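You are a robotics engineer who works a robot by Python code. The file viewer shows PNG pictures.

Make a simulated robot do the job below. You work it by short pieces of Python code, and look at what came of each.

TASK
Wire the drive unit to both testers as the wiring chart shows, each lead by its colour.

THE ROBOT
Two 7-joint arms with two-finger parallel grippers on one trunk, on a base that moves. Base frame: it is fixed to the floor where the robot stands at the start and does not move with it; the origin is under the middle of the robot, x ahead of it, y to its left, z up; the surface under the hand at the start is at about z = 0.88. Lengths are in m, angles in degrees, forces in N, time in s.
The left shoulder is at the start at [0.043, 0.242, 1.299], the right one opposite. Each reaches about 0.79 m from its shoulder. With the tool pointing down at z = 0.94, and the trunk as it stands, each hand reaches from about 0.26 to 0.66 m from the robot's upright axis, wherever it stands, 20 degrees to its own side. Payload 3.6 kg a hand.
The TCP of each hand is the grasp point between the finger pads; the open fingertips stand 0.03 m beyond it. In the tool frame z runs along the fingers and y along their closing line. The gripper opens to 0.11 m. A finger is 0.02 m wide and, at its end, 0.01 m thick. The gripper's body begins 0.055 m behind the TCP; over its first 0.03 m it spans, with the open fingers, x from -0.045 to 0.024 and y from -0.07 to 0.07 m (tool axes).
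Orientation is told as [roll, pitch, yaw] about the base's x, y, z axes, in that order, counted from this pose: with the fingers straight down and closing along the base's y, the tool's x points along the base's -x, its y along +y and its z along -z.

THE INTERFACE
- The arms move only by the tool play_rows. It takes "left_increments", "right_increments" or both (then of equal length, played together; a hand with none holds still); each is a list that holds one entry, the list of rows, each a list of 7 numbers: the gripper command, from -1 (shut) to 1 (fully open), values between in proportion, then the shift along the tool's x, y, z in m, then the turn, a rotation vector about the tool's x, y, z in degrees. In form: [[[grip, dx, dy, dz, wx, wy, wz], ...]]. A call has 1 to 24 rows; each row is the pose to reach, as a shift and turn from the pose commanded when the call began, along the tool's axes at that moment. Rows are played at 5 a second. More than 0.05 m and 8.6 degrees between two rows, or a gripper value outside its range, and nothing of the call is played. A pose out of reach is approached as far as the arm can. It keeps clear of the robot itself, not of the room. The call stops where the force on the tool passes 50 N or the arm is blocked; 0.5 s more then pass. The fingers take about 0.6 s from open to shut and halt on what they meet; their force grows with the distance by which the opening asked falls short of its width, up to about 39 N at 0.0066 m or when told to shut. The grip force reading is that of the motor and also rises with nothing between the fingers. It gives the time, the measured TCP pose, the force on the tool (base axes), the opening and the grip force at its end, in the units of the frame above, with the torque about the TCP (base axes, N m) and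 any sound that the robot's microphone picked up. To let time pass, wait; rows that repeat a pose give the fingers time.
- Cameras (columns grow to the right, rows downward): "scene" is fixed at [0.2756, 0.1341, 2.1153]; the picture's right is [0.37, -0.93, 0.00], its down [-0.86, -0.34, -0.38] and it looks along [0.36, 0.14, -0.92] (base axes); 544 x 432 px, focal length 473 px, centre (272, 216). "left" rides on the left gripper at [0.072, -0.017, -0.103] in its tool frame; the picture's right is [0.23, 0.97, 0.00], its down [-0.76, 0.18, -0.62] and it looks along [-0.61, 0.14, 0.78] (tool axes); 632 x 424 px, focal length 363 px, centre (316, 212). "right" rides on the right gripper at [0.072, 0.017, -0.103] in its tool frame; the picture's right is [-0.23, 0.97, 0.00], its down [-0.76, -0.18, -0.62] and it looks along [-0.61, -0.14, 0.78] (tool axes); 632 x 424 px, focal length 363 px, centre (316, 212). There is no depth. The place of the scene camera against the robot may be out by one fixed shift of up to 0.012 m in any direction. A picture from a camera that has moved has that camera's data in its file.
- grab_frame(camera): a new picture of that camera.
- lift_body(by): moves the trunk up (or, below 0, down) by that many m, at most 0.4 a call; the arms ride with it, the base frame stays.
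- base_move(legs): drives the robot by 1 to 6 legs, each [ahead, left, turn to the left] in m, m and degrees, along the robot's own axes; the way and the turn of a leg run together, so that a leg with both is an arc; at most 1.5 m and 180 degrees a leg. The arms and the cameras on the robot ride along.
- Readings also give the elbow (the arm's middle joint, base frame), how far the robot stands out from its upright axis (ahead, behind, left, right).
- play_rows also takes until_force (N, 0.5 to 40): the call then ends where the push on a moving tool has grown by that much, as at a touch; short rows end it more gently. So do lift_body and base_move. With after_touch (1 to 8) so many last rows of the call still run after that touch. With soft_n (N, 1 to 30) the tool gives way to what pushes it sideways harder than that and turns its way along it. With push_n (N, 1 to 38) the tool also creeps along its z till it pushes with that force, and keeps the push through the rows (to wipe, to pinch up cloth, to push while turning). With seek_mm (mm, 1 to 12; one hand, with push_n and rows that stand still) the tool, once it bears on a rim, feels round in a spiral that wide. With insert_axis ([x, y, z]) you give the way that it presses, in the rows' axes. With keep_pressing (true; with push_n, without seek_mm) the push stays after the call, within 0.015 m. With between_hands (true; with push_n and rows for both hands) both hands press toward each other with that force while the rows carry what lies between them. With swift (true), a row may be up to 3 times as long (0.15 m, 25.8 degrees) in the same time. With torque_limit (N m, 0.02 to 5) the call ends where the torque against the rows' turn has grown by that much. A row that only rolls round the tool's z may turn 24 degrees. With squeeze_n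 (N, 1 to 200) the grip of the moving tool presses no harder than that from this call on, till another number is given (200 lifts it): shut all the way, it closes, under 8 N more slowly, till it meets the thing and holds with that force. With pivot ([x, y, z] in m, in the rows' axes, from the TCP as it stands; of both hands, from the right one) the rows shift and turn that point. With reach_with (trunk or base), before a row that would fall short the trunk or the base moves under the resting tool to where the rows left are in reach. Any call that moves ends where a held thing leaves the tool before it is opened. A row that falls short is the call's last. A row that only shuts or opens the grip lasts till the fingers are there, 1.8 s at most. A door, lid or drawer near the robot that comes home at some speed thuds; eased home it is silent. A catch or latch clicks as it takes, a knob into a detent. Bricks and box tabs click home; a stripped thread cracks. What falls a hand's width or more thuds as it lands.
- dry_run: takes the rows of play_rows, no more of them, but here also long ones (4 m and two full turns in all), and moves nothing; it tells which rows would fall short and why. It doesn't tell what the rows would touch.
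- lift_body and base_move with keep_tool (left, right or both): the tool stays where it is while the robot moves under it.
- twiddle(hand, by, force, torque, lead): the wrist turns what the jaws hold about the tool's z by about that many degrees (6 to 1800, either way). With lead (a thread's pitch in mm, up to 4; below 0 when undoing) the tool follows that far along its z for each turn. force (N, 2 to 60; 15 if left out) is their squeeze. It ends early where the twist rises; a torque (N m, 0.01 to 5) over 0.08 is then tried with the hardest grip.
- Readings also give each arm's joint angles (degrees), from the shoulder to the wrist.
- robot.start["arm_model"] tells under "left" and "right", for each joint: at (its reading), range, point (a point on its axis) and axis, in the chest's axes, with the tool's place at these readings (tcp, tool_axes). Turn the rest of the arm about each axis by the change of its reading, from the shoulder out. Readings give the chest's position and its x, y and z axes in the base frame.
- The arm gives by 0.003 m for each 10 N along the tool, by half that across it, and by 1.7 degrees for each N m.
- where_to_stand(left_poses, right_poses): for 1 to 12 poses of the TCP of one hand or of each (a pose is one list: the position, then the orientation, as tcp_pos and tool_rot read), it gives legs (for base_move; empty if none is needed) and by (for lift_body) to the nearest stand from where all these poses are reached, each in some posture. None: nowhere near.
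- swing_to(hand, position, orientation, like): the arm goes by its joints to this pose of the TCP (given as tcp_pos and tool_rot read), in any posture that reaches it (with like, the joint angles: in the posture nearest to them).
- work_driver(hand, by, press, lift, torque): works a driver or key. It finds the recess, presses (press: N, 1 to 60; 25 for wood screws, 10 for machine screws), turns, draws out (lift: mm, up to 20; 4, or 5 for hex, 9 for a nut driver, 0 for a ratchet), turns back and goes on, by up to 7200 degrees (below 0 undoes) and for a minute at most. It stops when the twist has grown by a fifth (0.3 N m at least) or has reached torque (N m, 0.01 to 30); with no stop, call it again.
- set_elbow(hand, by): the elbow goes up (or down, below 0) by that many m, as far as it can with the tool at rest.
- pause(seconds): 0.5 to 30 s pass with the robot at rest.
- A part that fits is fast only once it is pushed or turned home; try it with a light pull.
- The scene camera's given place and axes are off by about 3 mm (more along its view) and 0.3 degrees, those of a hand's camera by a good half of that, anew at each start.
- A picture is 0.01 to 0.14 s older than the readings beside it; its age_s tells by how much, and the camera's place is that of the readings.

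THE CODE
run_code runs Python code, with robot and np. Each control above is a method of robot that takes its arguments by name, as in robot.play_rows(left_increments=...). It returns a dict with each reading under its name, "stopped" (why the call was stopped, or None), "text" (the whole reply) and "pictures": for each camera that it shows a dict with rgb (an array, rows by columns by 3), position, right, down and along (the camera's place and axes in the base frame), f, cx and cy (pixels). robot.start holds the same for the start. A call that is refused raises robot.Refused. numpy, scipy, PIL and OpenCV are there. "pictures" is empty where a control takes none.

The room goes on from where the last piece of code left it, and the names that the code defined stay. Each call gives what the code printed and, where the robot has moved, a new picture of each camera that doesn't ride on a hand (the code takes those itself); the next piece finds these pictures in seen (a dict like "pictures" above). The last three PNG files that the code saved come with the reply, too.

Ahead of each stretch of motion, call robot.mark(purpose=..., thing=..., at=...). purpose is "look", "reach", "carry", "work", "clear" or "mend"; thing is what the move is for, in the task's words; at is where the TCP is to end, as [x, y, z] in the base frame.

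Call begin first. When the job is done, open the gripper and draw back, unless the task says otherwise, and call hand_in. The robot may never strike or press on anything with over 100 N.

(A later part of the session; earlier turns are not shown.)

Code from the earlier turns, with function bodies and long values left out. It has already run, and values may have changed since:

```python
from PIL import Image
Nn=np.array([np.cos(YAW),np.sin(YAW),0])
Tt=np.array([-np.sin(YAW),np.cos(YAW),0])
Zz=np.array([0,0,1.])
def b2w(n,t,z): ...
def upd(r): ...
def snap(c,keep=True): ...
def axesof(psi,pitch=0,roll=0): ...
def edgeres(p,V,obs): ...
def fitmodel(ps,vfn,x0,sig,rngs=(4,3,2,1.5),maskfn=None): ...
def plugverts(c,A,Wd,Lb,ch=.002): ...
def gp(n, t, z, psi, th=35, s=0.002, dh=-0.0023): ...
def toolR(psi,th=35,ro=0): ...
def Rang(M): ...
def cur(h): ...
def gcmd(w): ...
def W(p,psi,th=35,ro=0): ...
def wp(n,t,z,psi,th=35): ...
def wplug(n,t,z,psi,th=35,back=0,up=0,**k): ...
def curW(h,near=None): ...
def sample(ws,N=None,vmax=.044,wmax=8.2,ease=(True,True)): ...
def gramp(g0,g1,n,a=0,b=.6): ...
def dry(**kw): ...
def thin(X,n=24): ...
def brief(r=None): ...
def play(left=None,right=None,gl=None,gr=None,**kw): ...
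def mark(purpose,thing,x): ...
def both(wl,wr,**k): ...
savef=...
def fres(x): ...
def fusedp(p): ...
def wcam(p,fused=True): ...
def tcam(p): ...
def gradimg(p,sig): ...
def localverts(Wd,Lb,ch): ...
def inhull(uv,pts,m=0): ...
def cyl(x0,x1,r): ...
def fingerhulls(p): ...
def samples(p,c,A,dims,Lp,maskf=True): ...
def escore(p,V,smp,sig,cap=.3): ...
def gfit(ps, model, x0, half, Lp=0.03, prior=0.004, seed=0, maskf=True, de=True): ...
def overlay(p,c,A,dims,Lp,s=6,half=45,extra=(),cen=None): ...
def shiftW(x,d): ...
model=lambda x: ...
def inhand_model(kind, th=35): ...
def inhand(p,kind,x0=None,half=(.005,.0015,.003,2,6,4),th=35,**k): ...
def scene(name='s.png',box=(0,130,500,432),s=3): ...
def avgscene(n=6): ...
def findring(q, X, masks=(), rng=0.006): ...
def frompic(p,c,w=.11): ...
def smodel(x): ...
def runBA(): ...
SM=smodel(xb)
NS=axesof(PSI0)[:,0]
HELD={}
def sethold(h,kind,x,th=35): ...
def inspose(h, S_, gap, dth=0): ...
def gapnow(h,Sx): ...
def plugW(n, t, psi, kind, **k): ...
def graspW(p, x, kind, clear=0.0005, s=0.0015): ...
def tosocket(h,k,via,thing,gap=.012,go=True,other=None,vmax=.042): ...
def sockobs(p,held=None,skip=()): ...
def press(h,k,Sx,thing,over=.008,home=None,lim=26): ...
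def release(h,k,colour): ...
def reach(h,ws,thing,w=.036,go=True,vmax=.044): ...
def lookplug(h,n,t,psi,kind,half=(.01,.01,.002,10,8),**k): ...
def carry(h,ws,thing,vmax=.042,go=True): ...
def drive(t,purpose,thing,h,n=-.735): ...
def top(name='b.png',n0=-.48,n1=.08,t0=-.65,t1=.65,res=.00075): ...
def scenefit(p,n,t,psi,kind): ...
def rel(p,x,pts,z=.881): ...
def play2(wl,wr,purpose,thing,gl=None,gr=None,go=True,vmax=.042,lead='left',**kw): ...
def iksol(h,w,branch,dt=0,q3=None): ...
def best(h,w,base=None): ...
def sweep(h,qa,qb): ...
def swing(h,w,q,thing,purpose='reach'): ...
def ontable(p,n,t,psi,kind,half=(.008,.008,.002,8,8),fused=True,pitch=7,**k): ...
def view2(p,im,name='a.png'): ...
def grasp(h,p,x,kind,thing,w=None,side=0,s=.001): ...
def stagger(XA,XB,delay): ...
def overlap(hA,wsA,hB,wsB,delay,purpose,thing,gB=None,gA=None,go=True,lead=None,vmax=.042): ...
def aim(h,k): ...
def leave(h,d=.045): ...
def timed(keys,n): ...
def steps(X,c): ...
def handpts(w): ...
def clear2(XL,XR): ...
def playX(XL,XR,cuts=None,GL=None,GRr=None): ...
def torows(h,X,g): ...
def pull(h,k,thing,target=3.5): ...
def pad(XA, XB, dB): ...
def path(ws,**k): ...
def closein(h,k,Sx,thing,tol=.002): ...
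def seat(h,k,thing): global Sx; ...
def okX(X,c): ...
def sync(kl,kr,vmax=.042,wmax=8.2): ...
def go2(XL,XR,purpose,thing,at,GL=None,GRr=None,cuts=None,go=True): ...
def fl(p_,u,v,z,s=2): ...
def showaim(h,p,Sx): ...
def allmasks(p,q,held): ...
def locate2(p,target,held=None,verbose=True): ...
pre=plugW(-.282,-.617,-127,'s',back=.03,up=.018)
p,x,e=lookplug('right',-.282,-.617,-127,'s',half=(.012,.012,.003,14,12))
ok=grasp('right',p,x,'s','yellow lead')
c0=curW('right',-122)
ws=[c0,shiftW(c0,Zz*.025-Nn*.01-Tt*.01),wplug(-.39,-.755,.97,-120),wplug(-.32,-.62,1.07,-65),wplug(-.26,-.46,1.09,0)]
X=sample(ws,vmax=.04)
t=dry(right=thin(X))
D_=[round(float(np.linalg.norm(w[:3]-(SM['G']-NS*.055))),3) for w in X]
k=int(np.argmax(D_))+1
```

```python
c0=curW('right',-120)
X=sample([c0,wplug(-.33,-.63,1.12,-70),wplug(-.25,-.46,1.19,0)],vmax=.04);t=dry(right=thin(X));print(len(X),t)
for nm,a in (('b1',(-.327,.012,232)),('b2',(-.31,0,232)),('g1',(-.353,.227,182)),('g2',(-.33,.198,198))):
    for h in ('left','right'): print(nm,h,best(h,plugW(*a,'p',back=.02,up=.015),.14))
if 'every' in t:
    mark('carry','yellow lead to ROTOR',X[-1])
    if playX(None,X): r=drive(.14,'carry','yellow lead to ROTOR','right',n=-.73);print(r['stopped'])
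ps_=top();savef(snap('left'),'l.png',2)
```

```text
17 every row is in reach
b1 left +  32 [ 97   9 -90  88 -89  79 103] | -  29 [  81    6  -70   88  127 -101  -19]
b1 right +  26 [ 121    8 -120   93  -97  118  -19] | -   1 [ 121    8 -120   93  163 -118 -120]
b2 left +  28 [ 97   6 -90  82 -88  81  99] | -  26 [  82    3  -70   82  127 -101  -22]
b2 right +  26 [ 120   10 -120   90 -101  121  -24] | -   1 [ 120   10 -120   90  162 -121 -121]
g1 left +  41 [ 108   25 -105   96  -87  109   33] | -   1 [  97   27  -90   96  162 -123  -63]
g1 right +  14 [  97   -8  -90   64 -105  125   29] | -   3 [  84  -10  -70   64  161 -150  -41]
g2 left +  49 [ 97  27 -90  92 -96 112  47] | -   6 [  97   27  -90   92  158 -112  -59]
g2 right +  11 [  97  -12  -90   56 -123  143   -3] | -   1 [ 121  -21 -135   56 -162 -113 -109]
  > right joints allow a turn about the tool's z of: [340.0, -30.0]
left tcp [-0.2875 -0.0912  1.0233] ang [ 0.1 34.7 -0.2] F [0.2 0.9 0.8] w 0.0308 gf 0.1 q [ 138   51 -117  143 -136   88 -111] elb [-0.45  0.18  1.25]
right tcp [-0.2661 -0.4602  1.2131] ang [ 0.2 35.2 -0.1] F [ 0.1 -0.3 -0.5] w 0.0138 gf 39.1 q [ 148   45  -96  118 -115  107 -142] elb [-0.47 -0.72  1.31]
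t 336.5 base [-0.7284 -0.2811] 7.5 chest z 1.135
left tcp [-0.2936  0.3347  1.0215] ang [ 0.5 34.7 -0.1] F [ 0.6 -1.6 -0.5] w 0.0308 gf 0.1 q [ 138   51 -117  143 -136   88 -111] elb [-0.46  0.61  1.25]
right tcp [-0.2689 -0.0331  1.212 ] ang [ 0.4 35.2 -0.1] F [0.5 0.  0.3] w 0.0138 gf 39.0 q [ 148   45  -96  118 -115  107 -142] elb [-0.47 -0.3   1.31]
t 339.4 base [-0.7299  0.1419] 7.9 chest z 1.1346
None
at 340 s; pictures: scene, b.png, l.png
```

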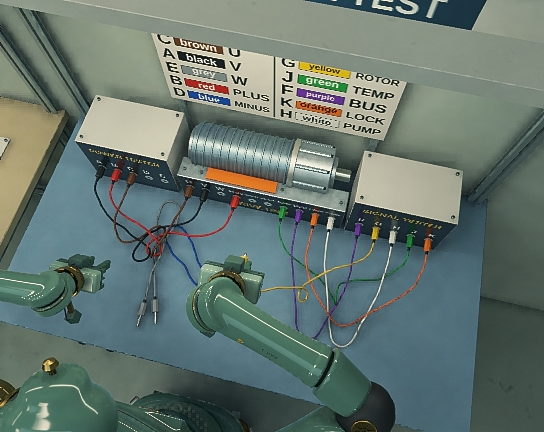

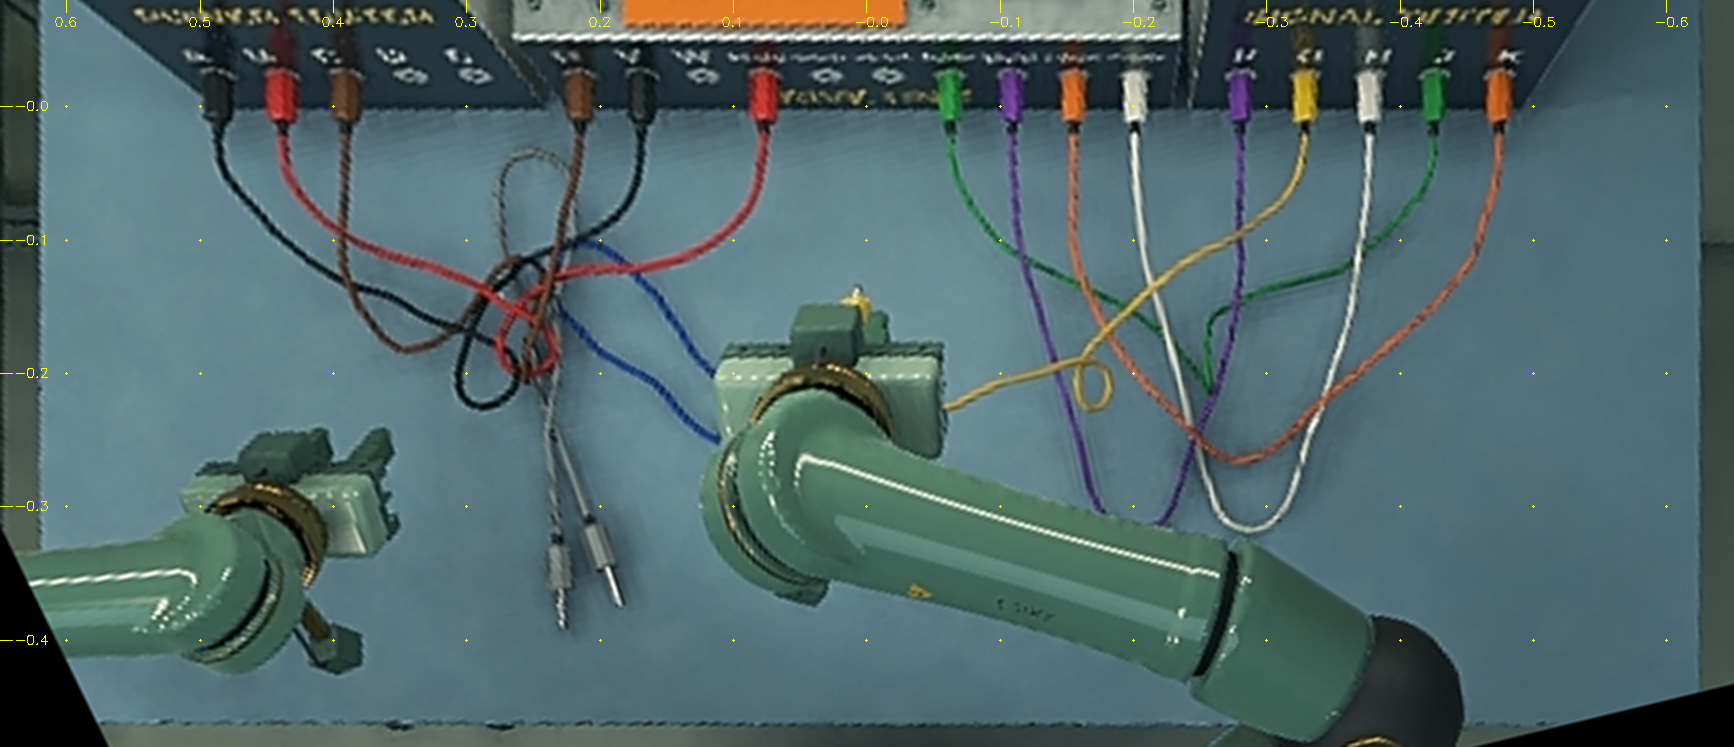

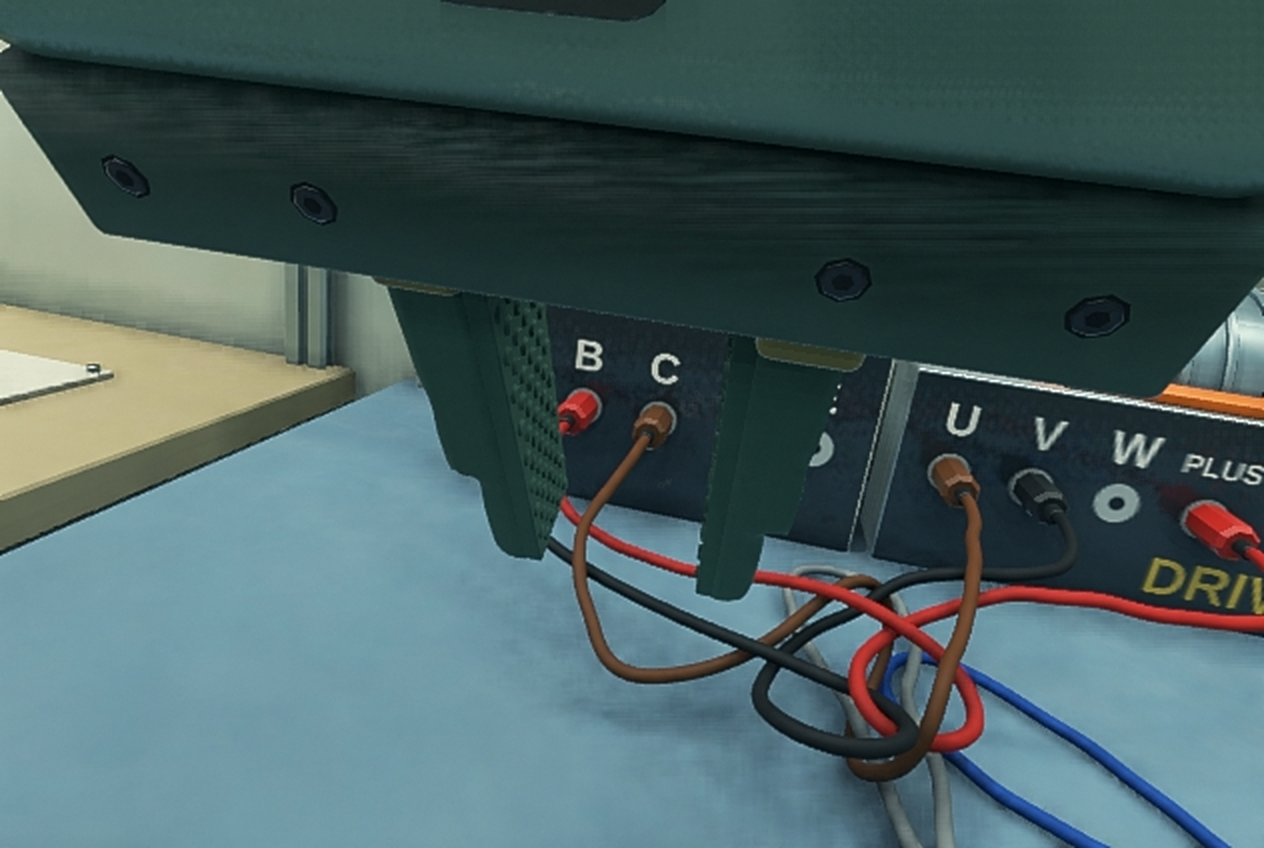

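```python
pp=[snap('left') for i in range(6)];a=np.mean([q['rgb'].astype(float) for q in pp],0)[::-1,::-1]
a=(255*(a/255)**.7).astype(np.uint8)
Image.fromarray(a).crop((360,270,520,424)).resize((1280,1232),Image.BICUBIC).save('l.png')
a=np.clip(ps_['rgb'],0,255).astype(np.uint8)
Image.fromarray(a).crop((115,185,215,285)).resize((1200,1200),Image.BICUBIC).save('s.png')
```

```text
at 340 s; pictures: l.png, s.png
```

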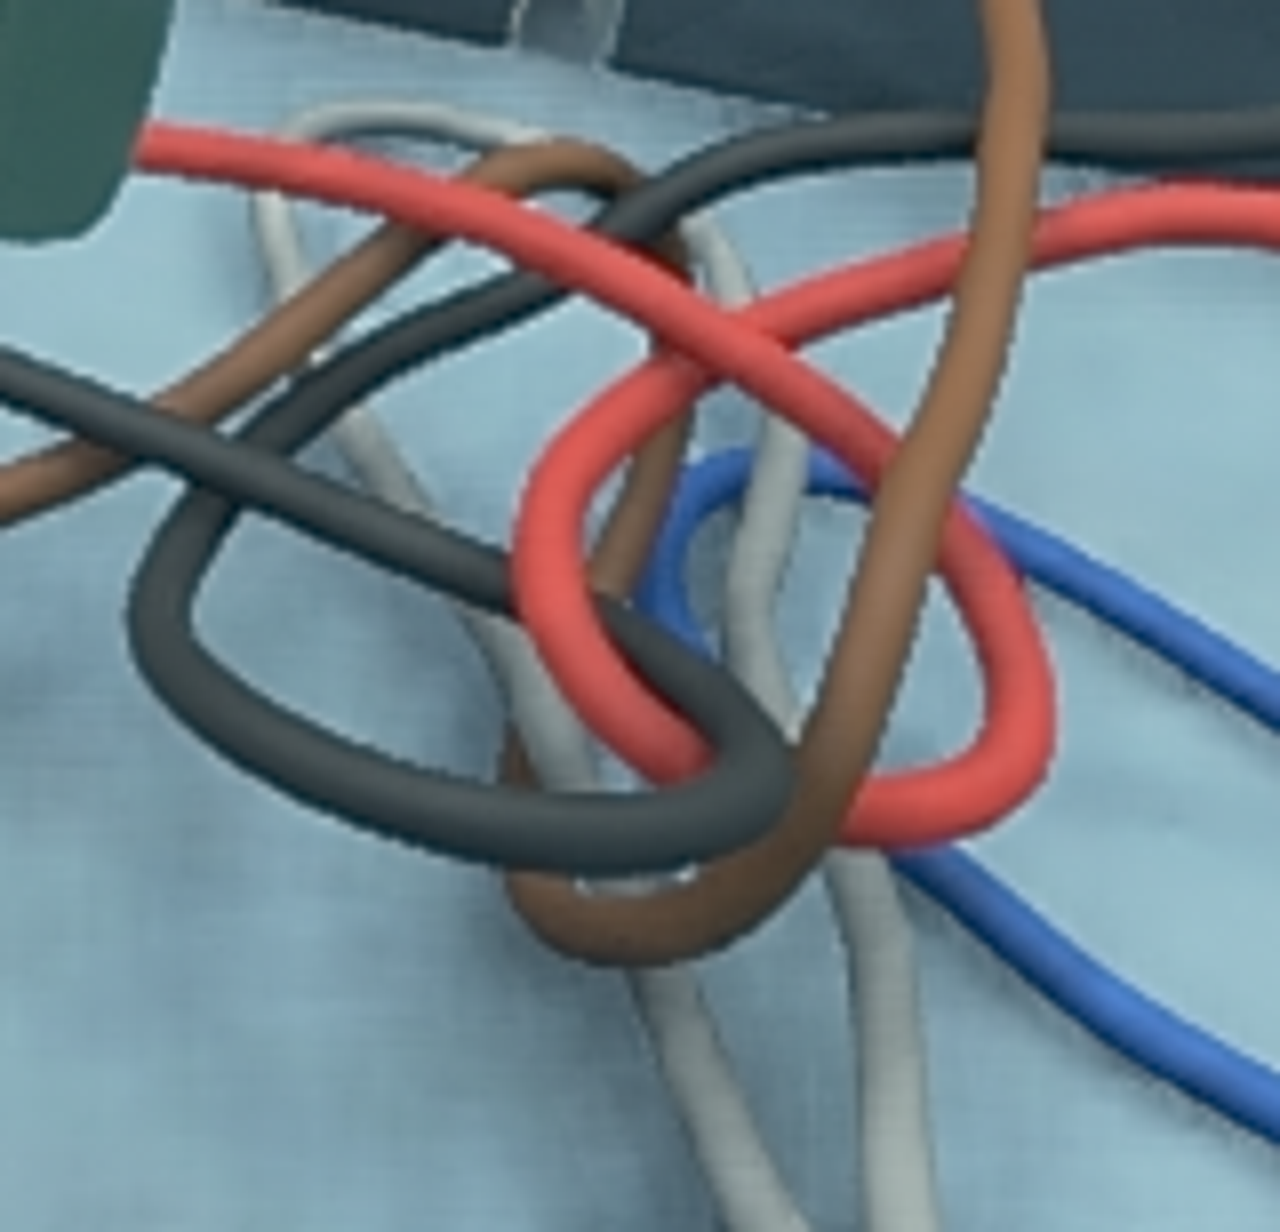

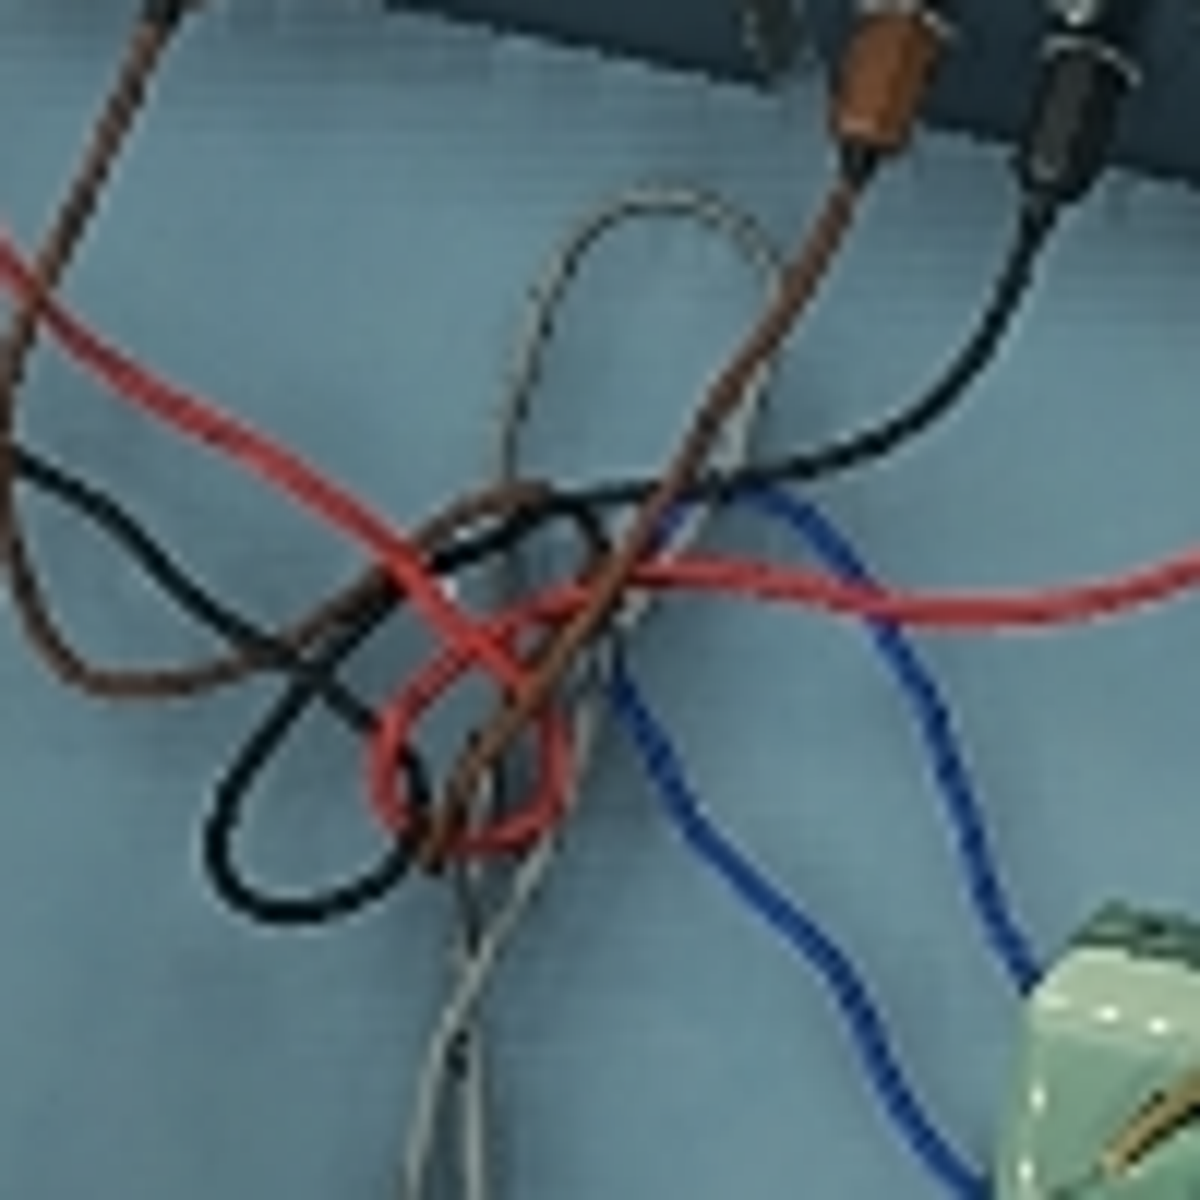

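```python
xg1=scenefit(ps_,-.35,.228,182,'p');xg2=scenefit(ps_,-.332,.199,200,'p')
cl=curW('left',0);cr=curW('right',0);tr=inspose('right',SM['ROTOR'],.012)
pre=plugW(xg1[0]-.002,xg1[1],xg1[3],'p',back=.025,up=.014)
wl=[cl,wp(-.29,.335,1.05,60),wp(-.31,.29,1.03,130),pre]
wr=[cr,wplug(-.16,-.027,1.07,0),shiftW(tr,-NS*.028+Zz*.016),tr]
XL,XR=pad(path(wl,vmax=.042),path(wr,vmax=.036),0)
if go2(XL,XR,'carry','yellow lead to ROTOR',tr):
    Sx=aim('right','ROTOR');p,x,e=lookplug('left',xg1[0]-.002,xg1[1],xg1[3],'p')
```

```text
scene fit [ -0.3455   0.2301   0.888  187.5991  -0.1579  -0.0004] 0.47151054306736306
scene fit [ -0.33     0.2005   0.888  201.2818  -0.1172  -0.0005] 0.4852212425525612
25 min clearance 0.095 at 15, max plug distance 0.455
every row is in reach
  > left joints allow a turn about the tool's z of: [200.0, -160.0]
  > right joints allow a turn about the tool's z of: [330.0, -50.0]
left tcp [-0.3185  0.2342  0.9474] ang [-172.6   34.9    0. ] F [0.6 0.2 0.2] w 0.0308 gf 0.1 q [  90   27  -80   94 -112  131   32] elb [-0.35  0.5   1.08]
right tcp [-0.0543 -0.0233  0.9617] ang [-0.1 35.3 -0.1] F [ 0.7  0.5 -0.6] w 0.0138 gf 39.2 q [ 110   30 -106   85 -133   71 -135] elb [-0.36 -0.23  1.17]
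t 346.3 base [-0.7299  0.1416] 7.9 chest z 1.136
in hand [-0.0023  0.0001  0.0021 -0.1936  0.1044 -2.0119] 0.5466265635886309
arcs {'W': 49, 'PLUS': 18, 'MINUS': 72, 'ROTOR': 19, 'TEMP': 5, 'BUS': 35, 'LOCK': 34} shift [ 0.001  -0.0005  0.0003] rms 0.68
tip offset [ 0.0116  0.0002 -0.0012]
plug [ -0.3479   0.2287   0.8883 184.13     0.1856  -0.3065] 0.3685116739449241
at 346 s; pictures: scene, r.png, a.png
```

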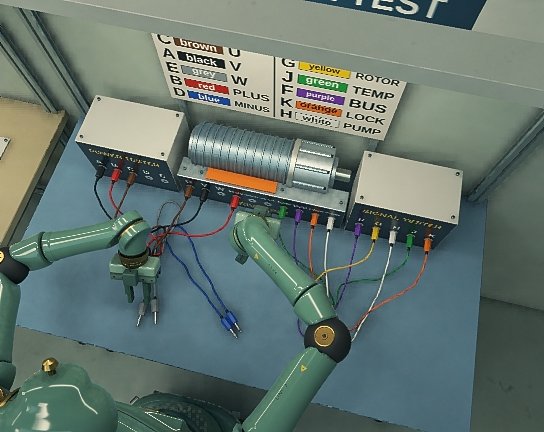

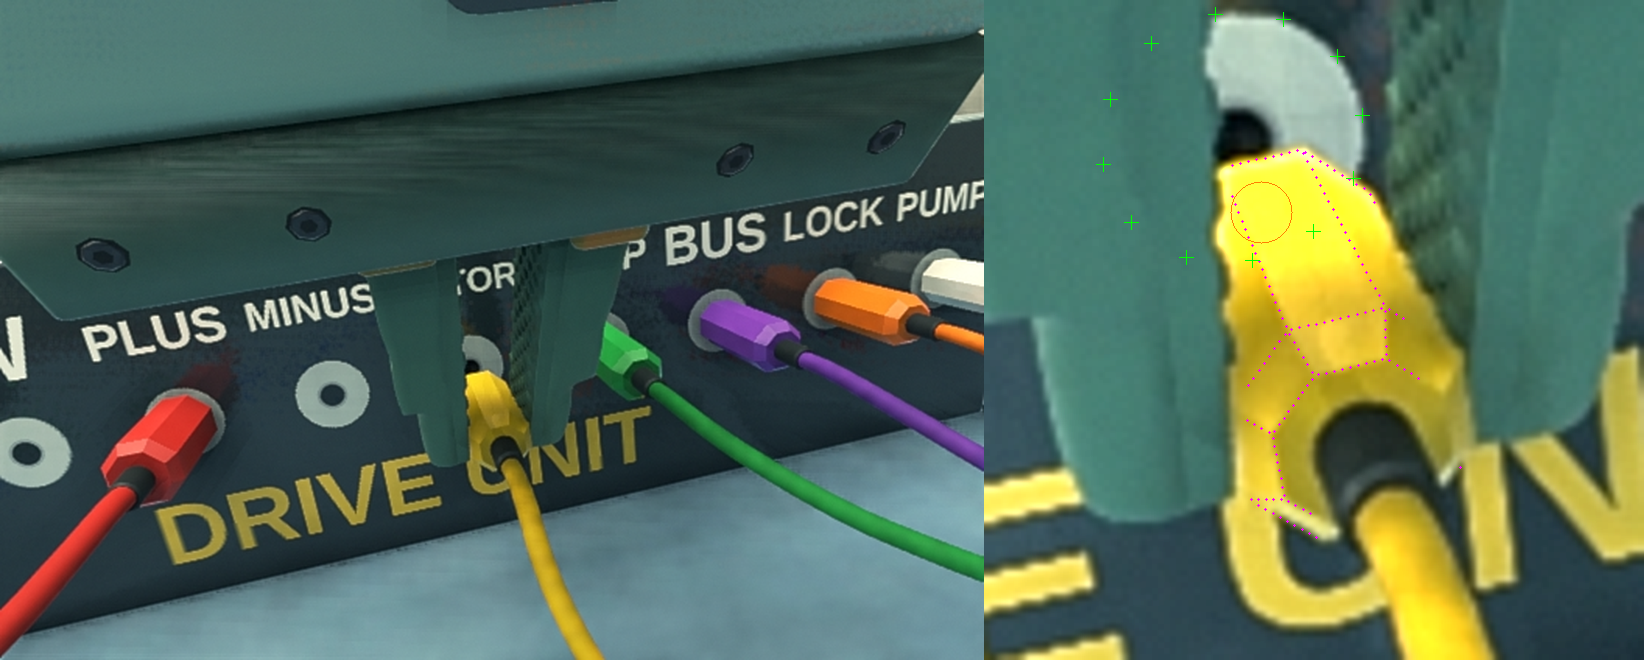

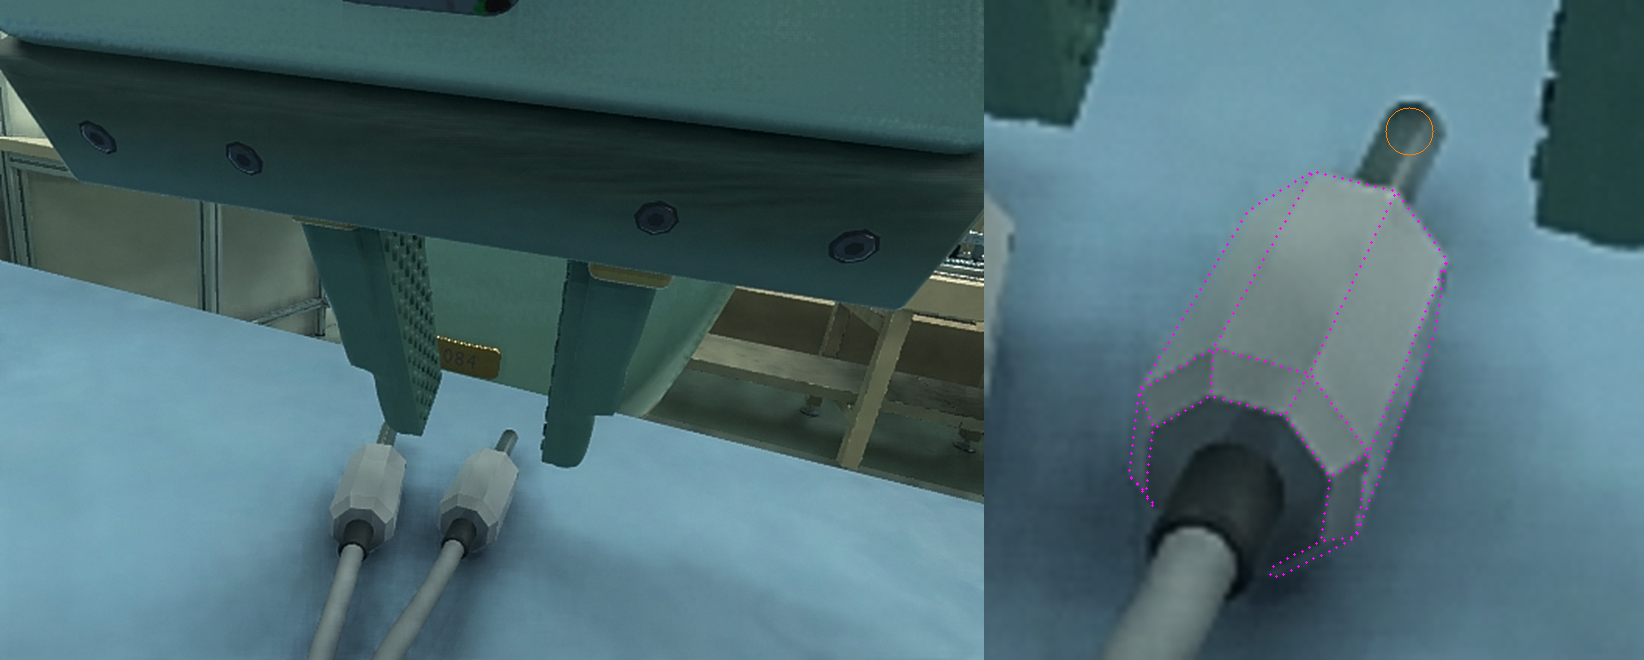

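```python
okR=seat('right','ROTOR','yellow lead');print(okR)
if okR: wsr=release('right','ROTOR','yellow')
p=snap('left');x2,e2,im2=ontable(p,-.332,.199,198,'p',(.008,.008,.002,10,8));print(x2,e2)
x,e,im=ontable(p,x[0],x[1],x[3],'p',(.004,.004,.002,5,5));print(x,e)
A=axesof(x[3]);d=(b2w(*x2[:3])-b2w(*x[:3]))@A;print('g2 in g1 frame',d,x2[3]-x[3])
```

```text
press: None ['heard: snap'] F [-19.6  -2.    0.9] T [-0.08, 0.35, 0.0] tip [-0.0055  0.001   0.0017]
False
[ -0.3338   0.1992   0.8893 200.8358   0.0777  -0.3318] 0.4046626792360299
[ -0.3491   0.2289   0.8892 184.0902   0.4249  -0.2324] 0.3628809481949701
g2 in g1 frame [-0.0132  0.0307  0.0002] 16.745557367328274
at 349 s; pictures: scene
```

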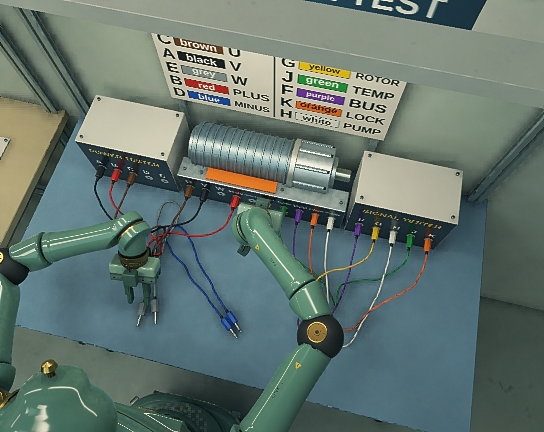

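```python
print(pull('right','ROTOR','yellow lead'))
```

```text
pull: F [3.7 0.4 0.8] [] tip [-0.0075  0.0003  0.0006] ['PLUS', 'MINUS', 'ROTOR', 'TEMP', 'BUS', 'LOCK']
(np.float64(3.6880607941347856), np.float64(-0.007518969994930773))
at 350 s; pictures: scene, a.png
```

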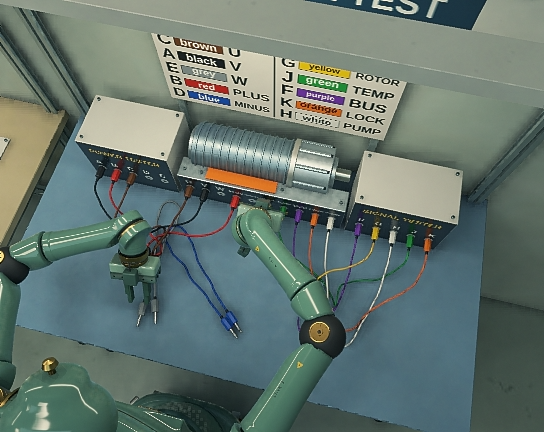

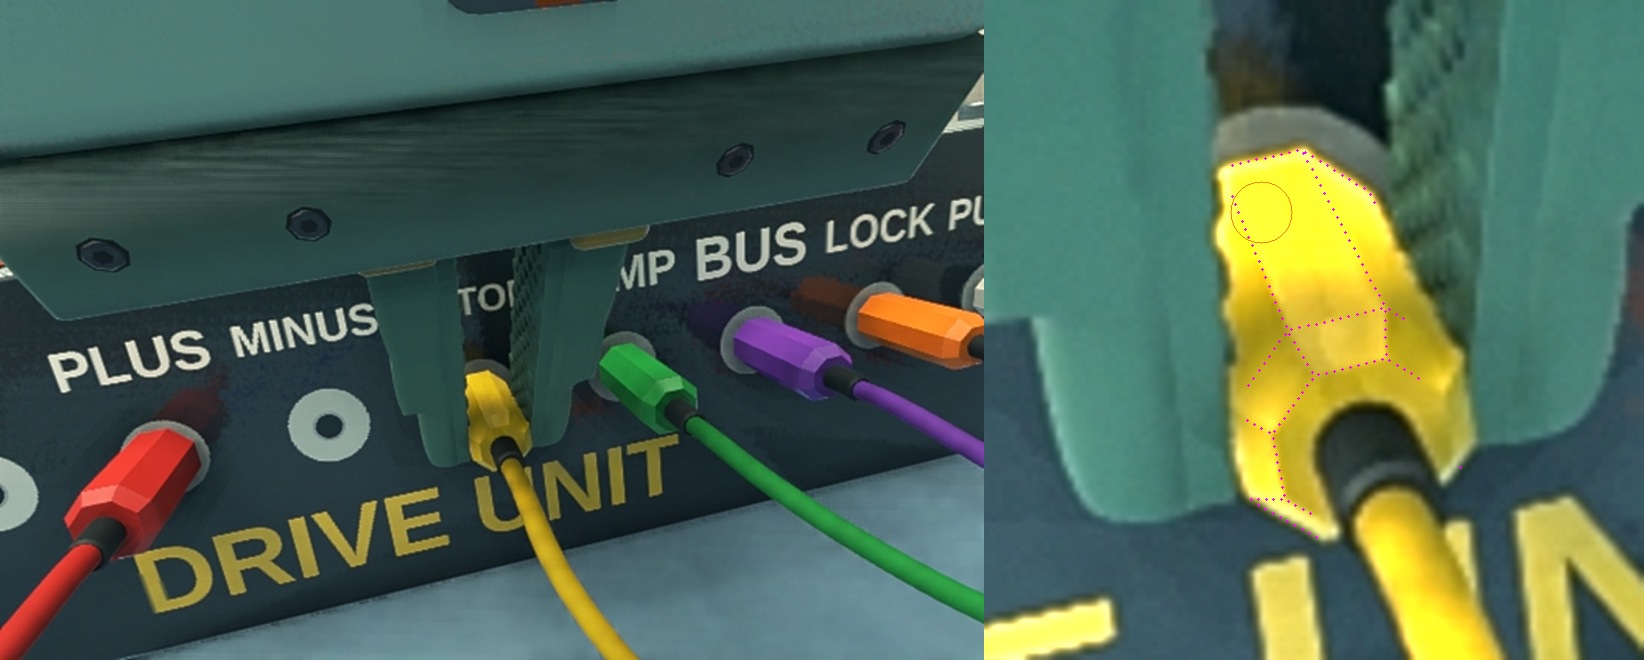

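```python
wsr=release('right','ROTOR','yellow')
p,x,e=lookplug('left',x[0],x[1],x[3],'p',half=(.004,.004,.002,5,5))
ok=grasp('left',p,x,'p','grey lead',w=.0235,side=-.001,s=.002);print(ok)
```

```text
plug [ -0.3484   0.2291   0.8882 184.138    0.2104  -0.3244] 0.37380026590438126
down: F [-1.5  0.8  2.2] z 0.911 above aim 0.0010 stopped in row 8 (le
  > left joints allow a turn about the tool's z of: [200.0, -160.0]
left tcp [-0.3332  0.2314  0.9119] ang [-175.6   35.     0. ] F [ 0.4 -0.1  1. ] w 0.0168 gf 38.7 q [  87   27  -83   96 -114  127   32] elb [-0.36  0.49  1.06]
right tcp [-0.0375 -0.0222  0.9644] ang [-0.6 35.6  0.1] F [-0.  -0.2 -0.3] w 0.0305 gf 0.0 q [ 109   28 -105   79 -132   70 -137] elb [-0.35 -0.22  1.17]
t 354.1 base [-0.7299  0.1416] 7.9 chest z 1.1355
in hand [-0.0018 -0.0001  0.0029 -0.4554 -0.5188 -0.2029] 0.3706367130746402
True
at 354 s; pictures: scene, a.png
```

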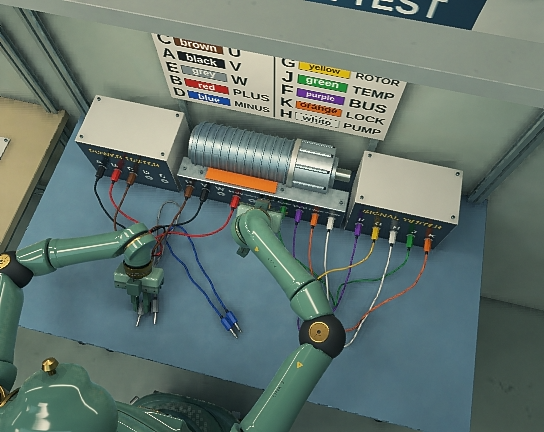

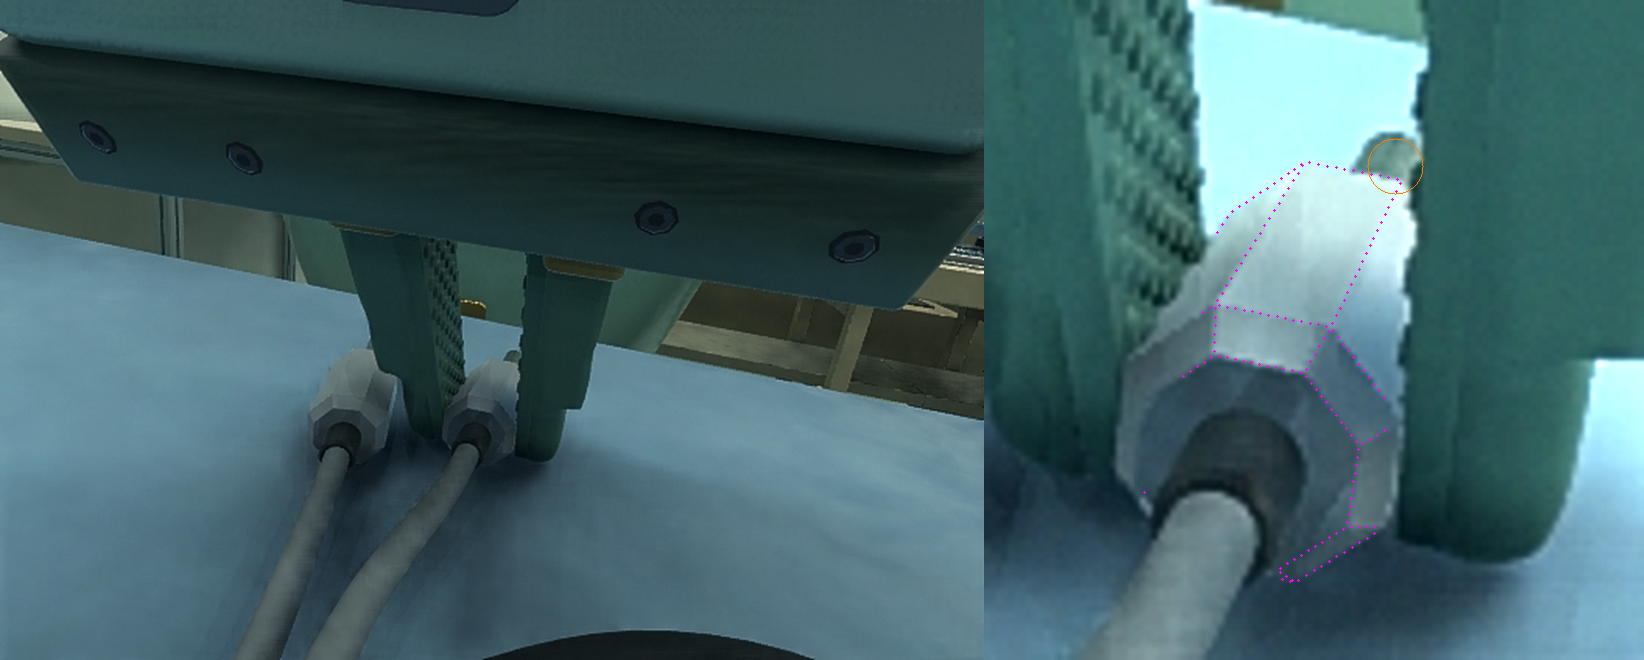

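```python
cl=curW('left',184);tl=inspose('left',SM['E'],.012);wsr[0]=curW('right')
wl=[cl,shiftW(cl,Zz*.045),wplug(-.30,.29,1.0,120),wplug(-.20,.30,1.02,55),wplug(-.125,.278,1.0,8),shiftW(tl,-NS*.016+Zz*.022),tl]
wr=wsr+[wp(-.17,-.11,1.05,-35),wp(-.28,-.15,1.06,-90),wp(-.36,-.06,1.04,-150)]
XL,XR=both(wl,wr,vmax=.04)
if go2(XL,XR,'carry','grey lead to E',tl):
    Sx=aim('left','E');ps_=top()
```

```text
27 min clearance 0.050 at 13, max plug distance 0.476
every row is in reach
  > left joints allow a turn about the tool's z of: [60.0, -320.0]
  > right joints allow a turn about the tool's z of: [190.0, -160.0]
left tcp [-0.0777  0.2758  0.9611] ang [-0.2 35.3 -0.1] F [-0.6 -0.1  0.1] w 0.0169 gf 39.2 q [ 115   26 -114   89 -131   68 -126] elb [-0.36  0.5   1.19]
right tcp [-0.3597 -0.0603  1.0402] ang [-150.1   34.9   -0.1] F [0.1 0.3 0.1] w 0.0305 gf 0.1 q [ 122   37 -104  110 -108  142  -13] elb [-0.39 -0.27  1.22]
t 360.5 base [-0.7299  0.1416] 7.9 chest z 1.1373
in hand [-0.0027 -0.0001  0.0031  0.6449 -0.6123  0.3369] 0.4656936011198004
arcs {'B': 0, 'C': 0, 'D': 0, 'E': 21, 'U': 0, 'V': 0} shift [-0.0005  0.0011  0.0006] rms 0.52
tip offset [ 0.0139  0.001  -0.0013]
at 360 s; pictures: scene, l.png, b.png
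```

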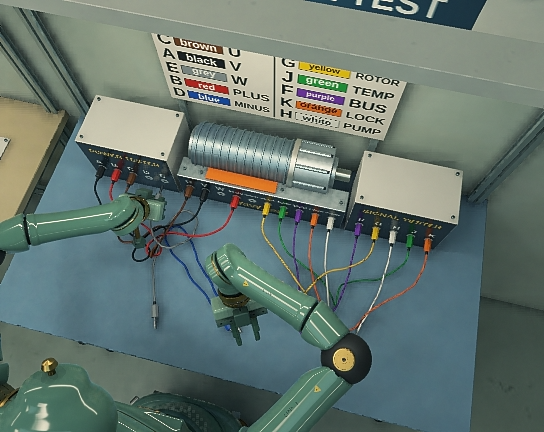

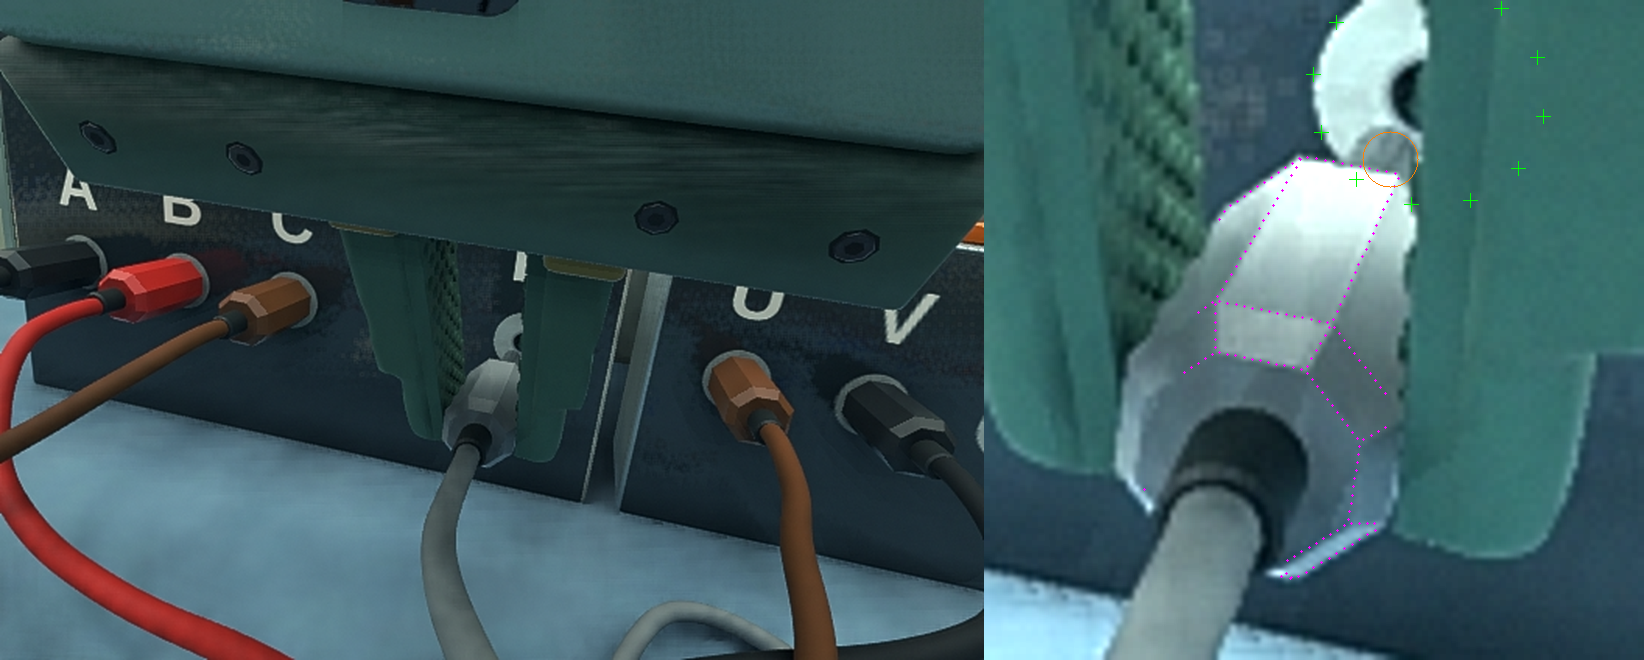

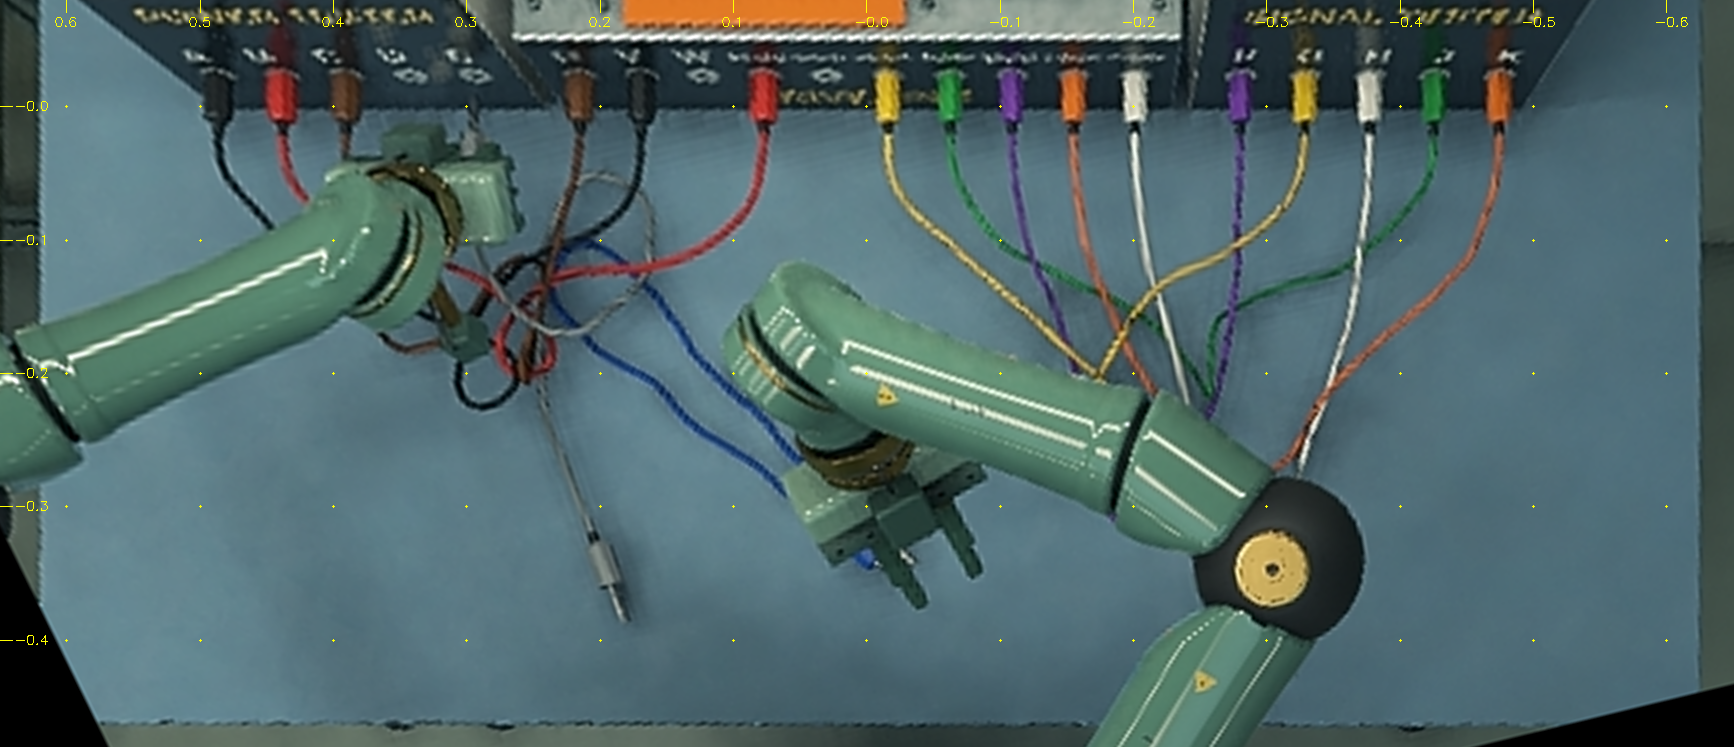

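```python
def seat(h,k,thing):
    global Sx
    Sx=closein(h,k,Sx,thing);g=gapnow(h,Sx)
    if np.hypot(g[1],g[2])>.0025: print('not lined up');return False
    r,F,d=press(h,k,Sx,thing,over=.007);lim=-.025 if HELD[h]['kind']=='p' else -.0058
    if d<lim or 'snap' in r['text']: Fp,tp_=pull(h,k,thing);return 'snap' in r['text'] and tp_<lim
    return False
okL=seat('left','E','grey lead');print(okL)
ps_=top();xg2=scenefit(ps_,-.345,.197,200,'p')
```

```text
press: None ['heard: snap'] F [-20.2   3.9   2.2] T [0.02, 0.23, 0.09] tip [-0.0288 -0.0023  0.001 ]
pull: F [1.9 1.6 3.2] [] tip [-0.0294 -0.0003  0.0005] ['B', 'C', 'D', 'E', 'U', 'V']
True
scene fit [ -0.3426   0.1973   0.888  202.6164  -0.1489  -0.0021] 0.45794358018454684
at 365 s; pictures: scene, a.png, b.png
```

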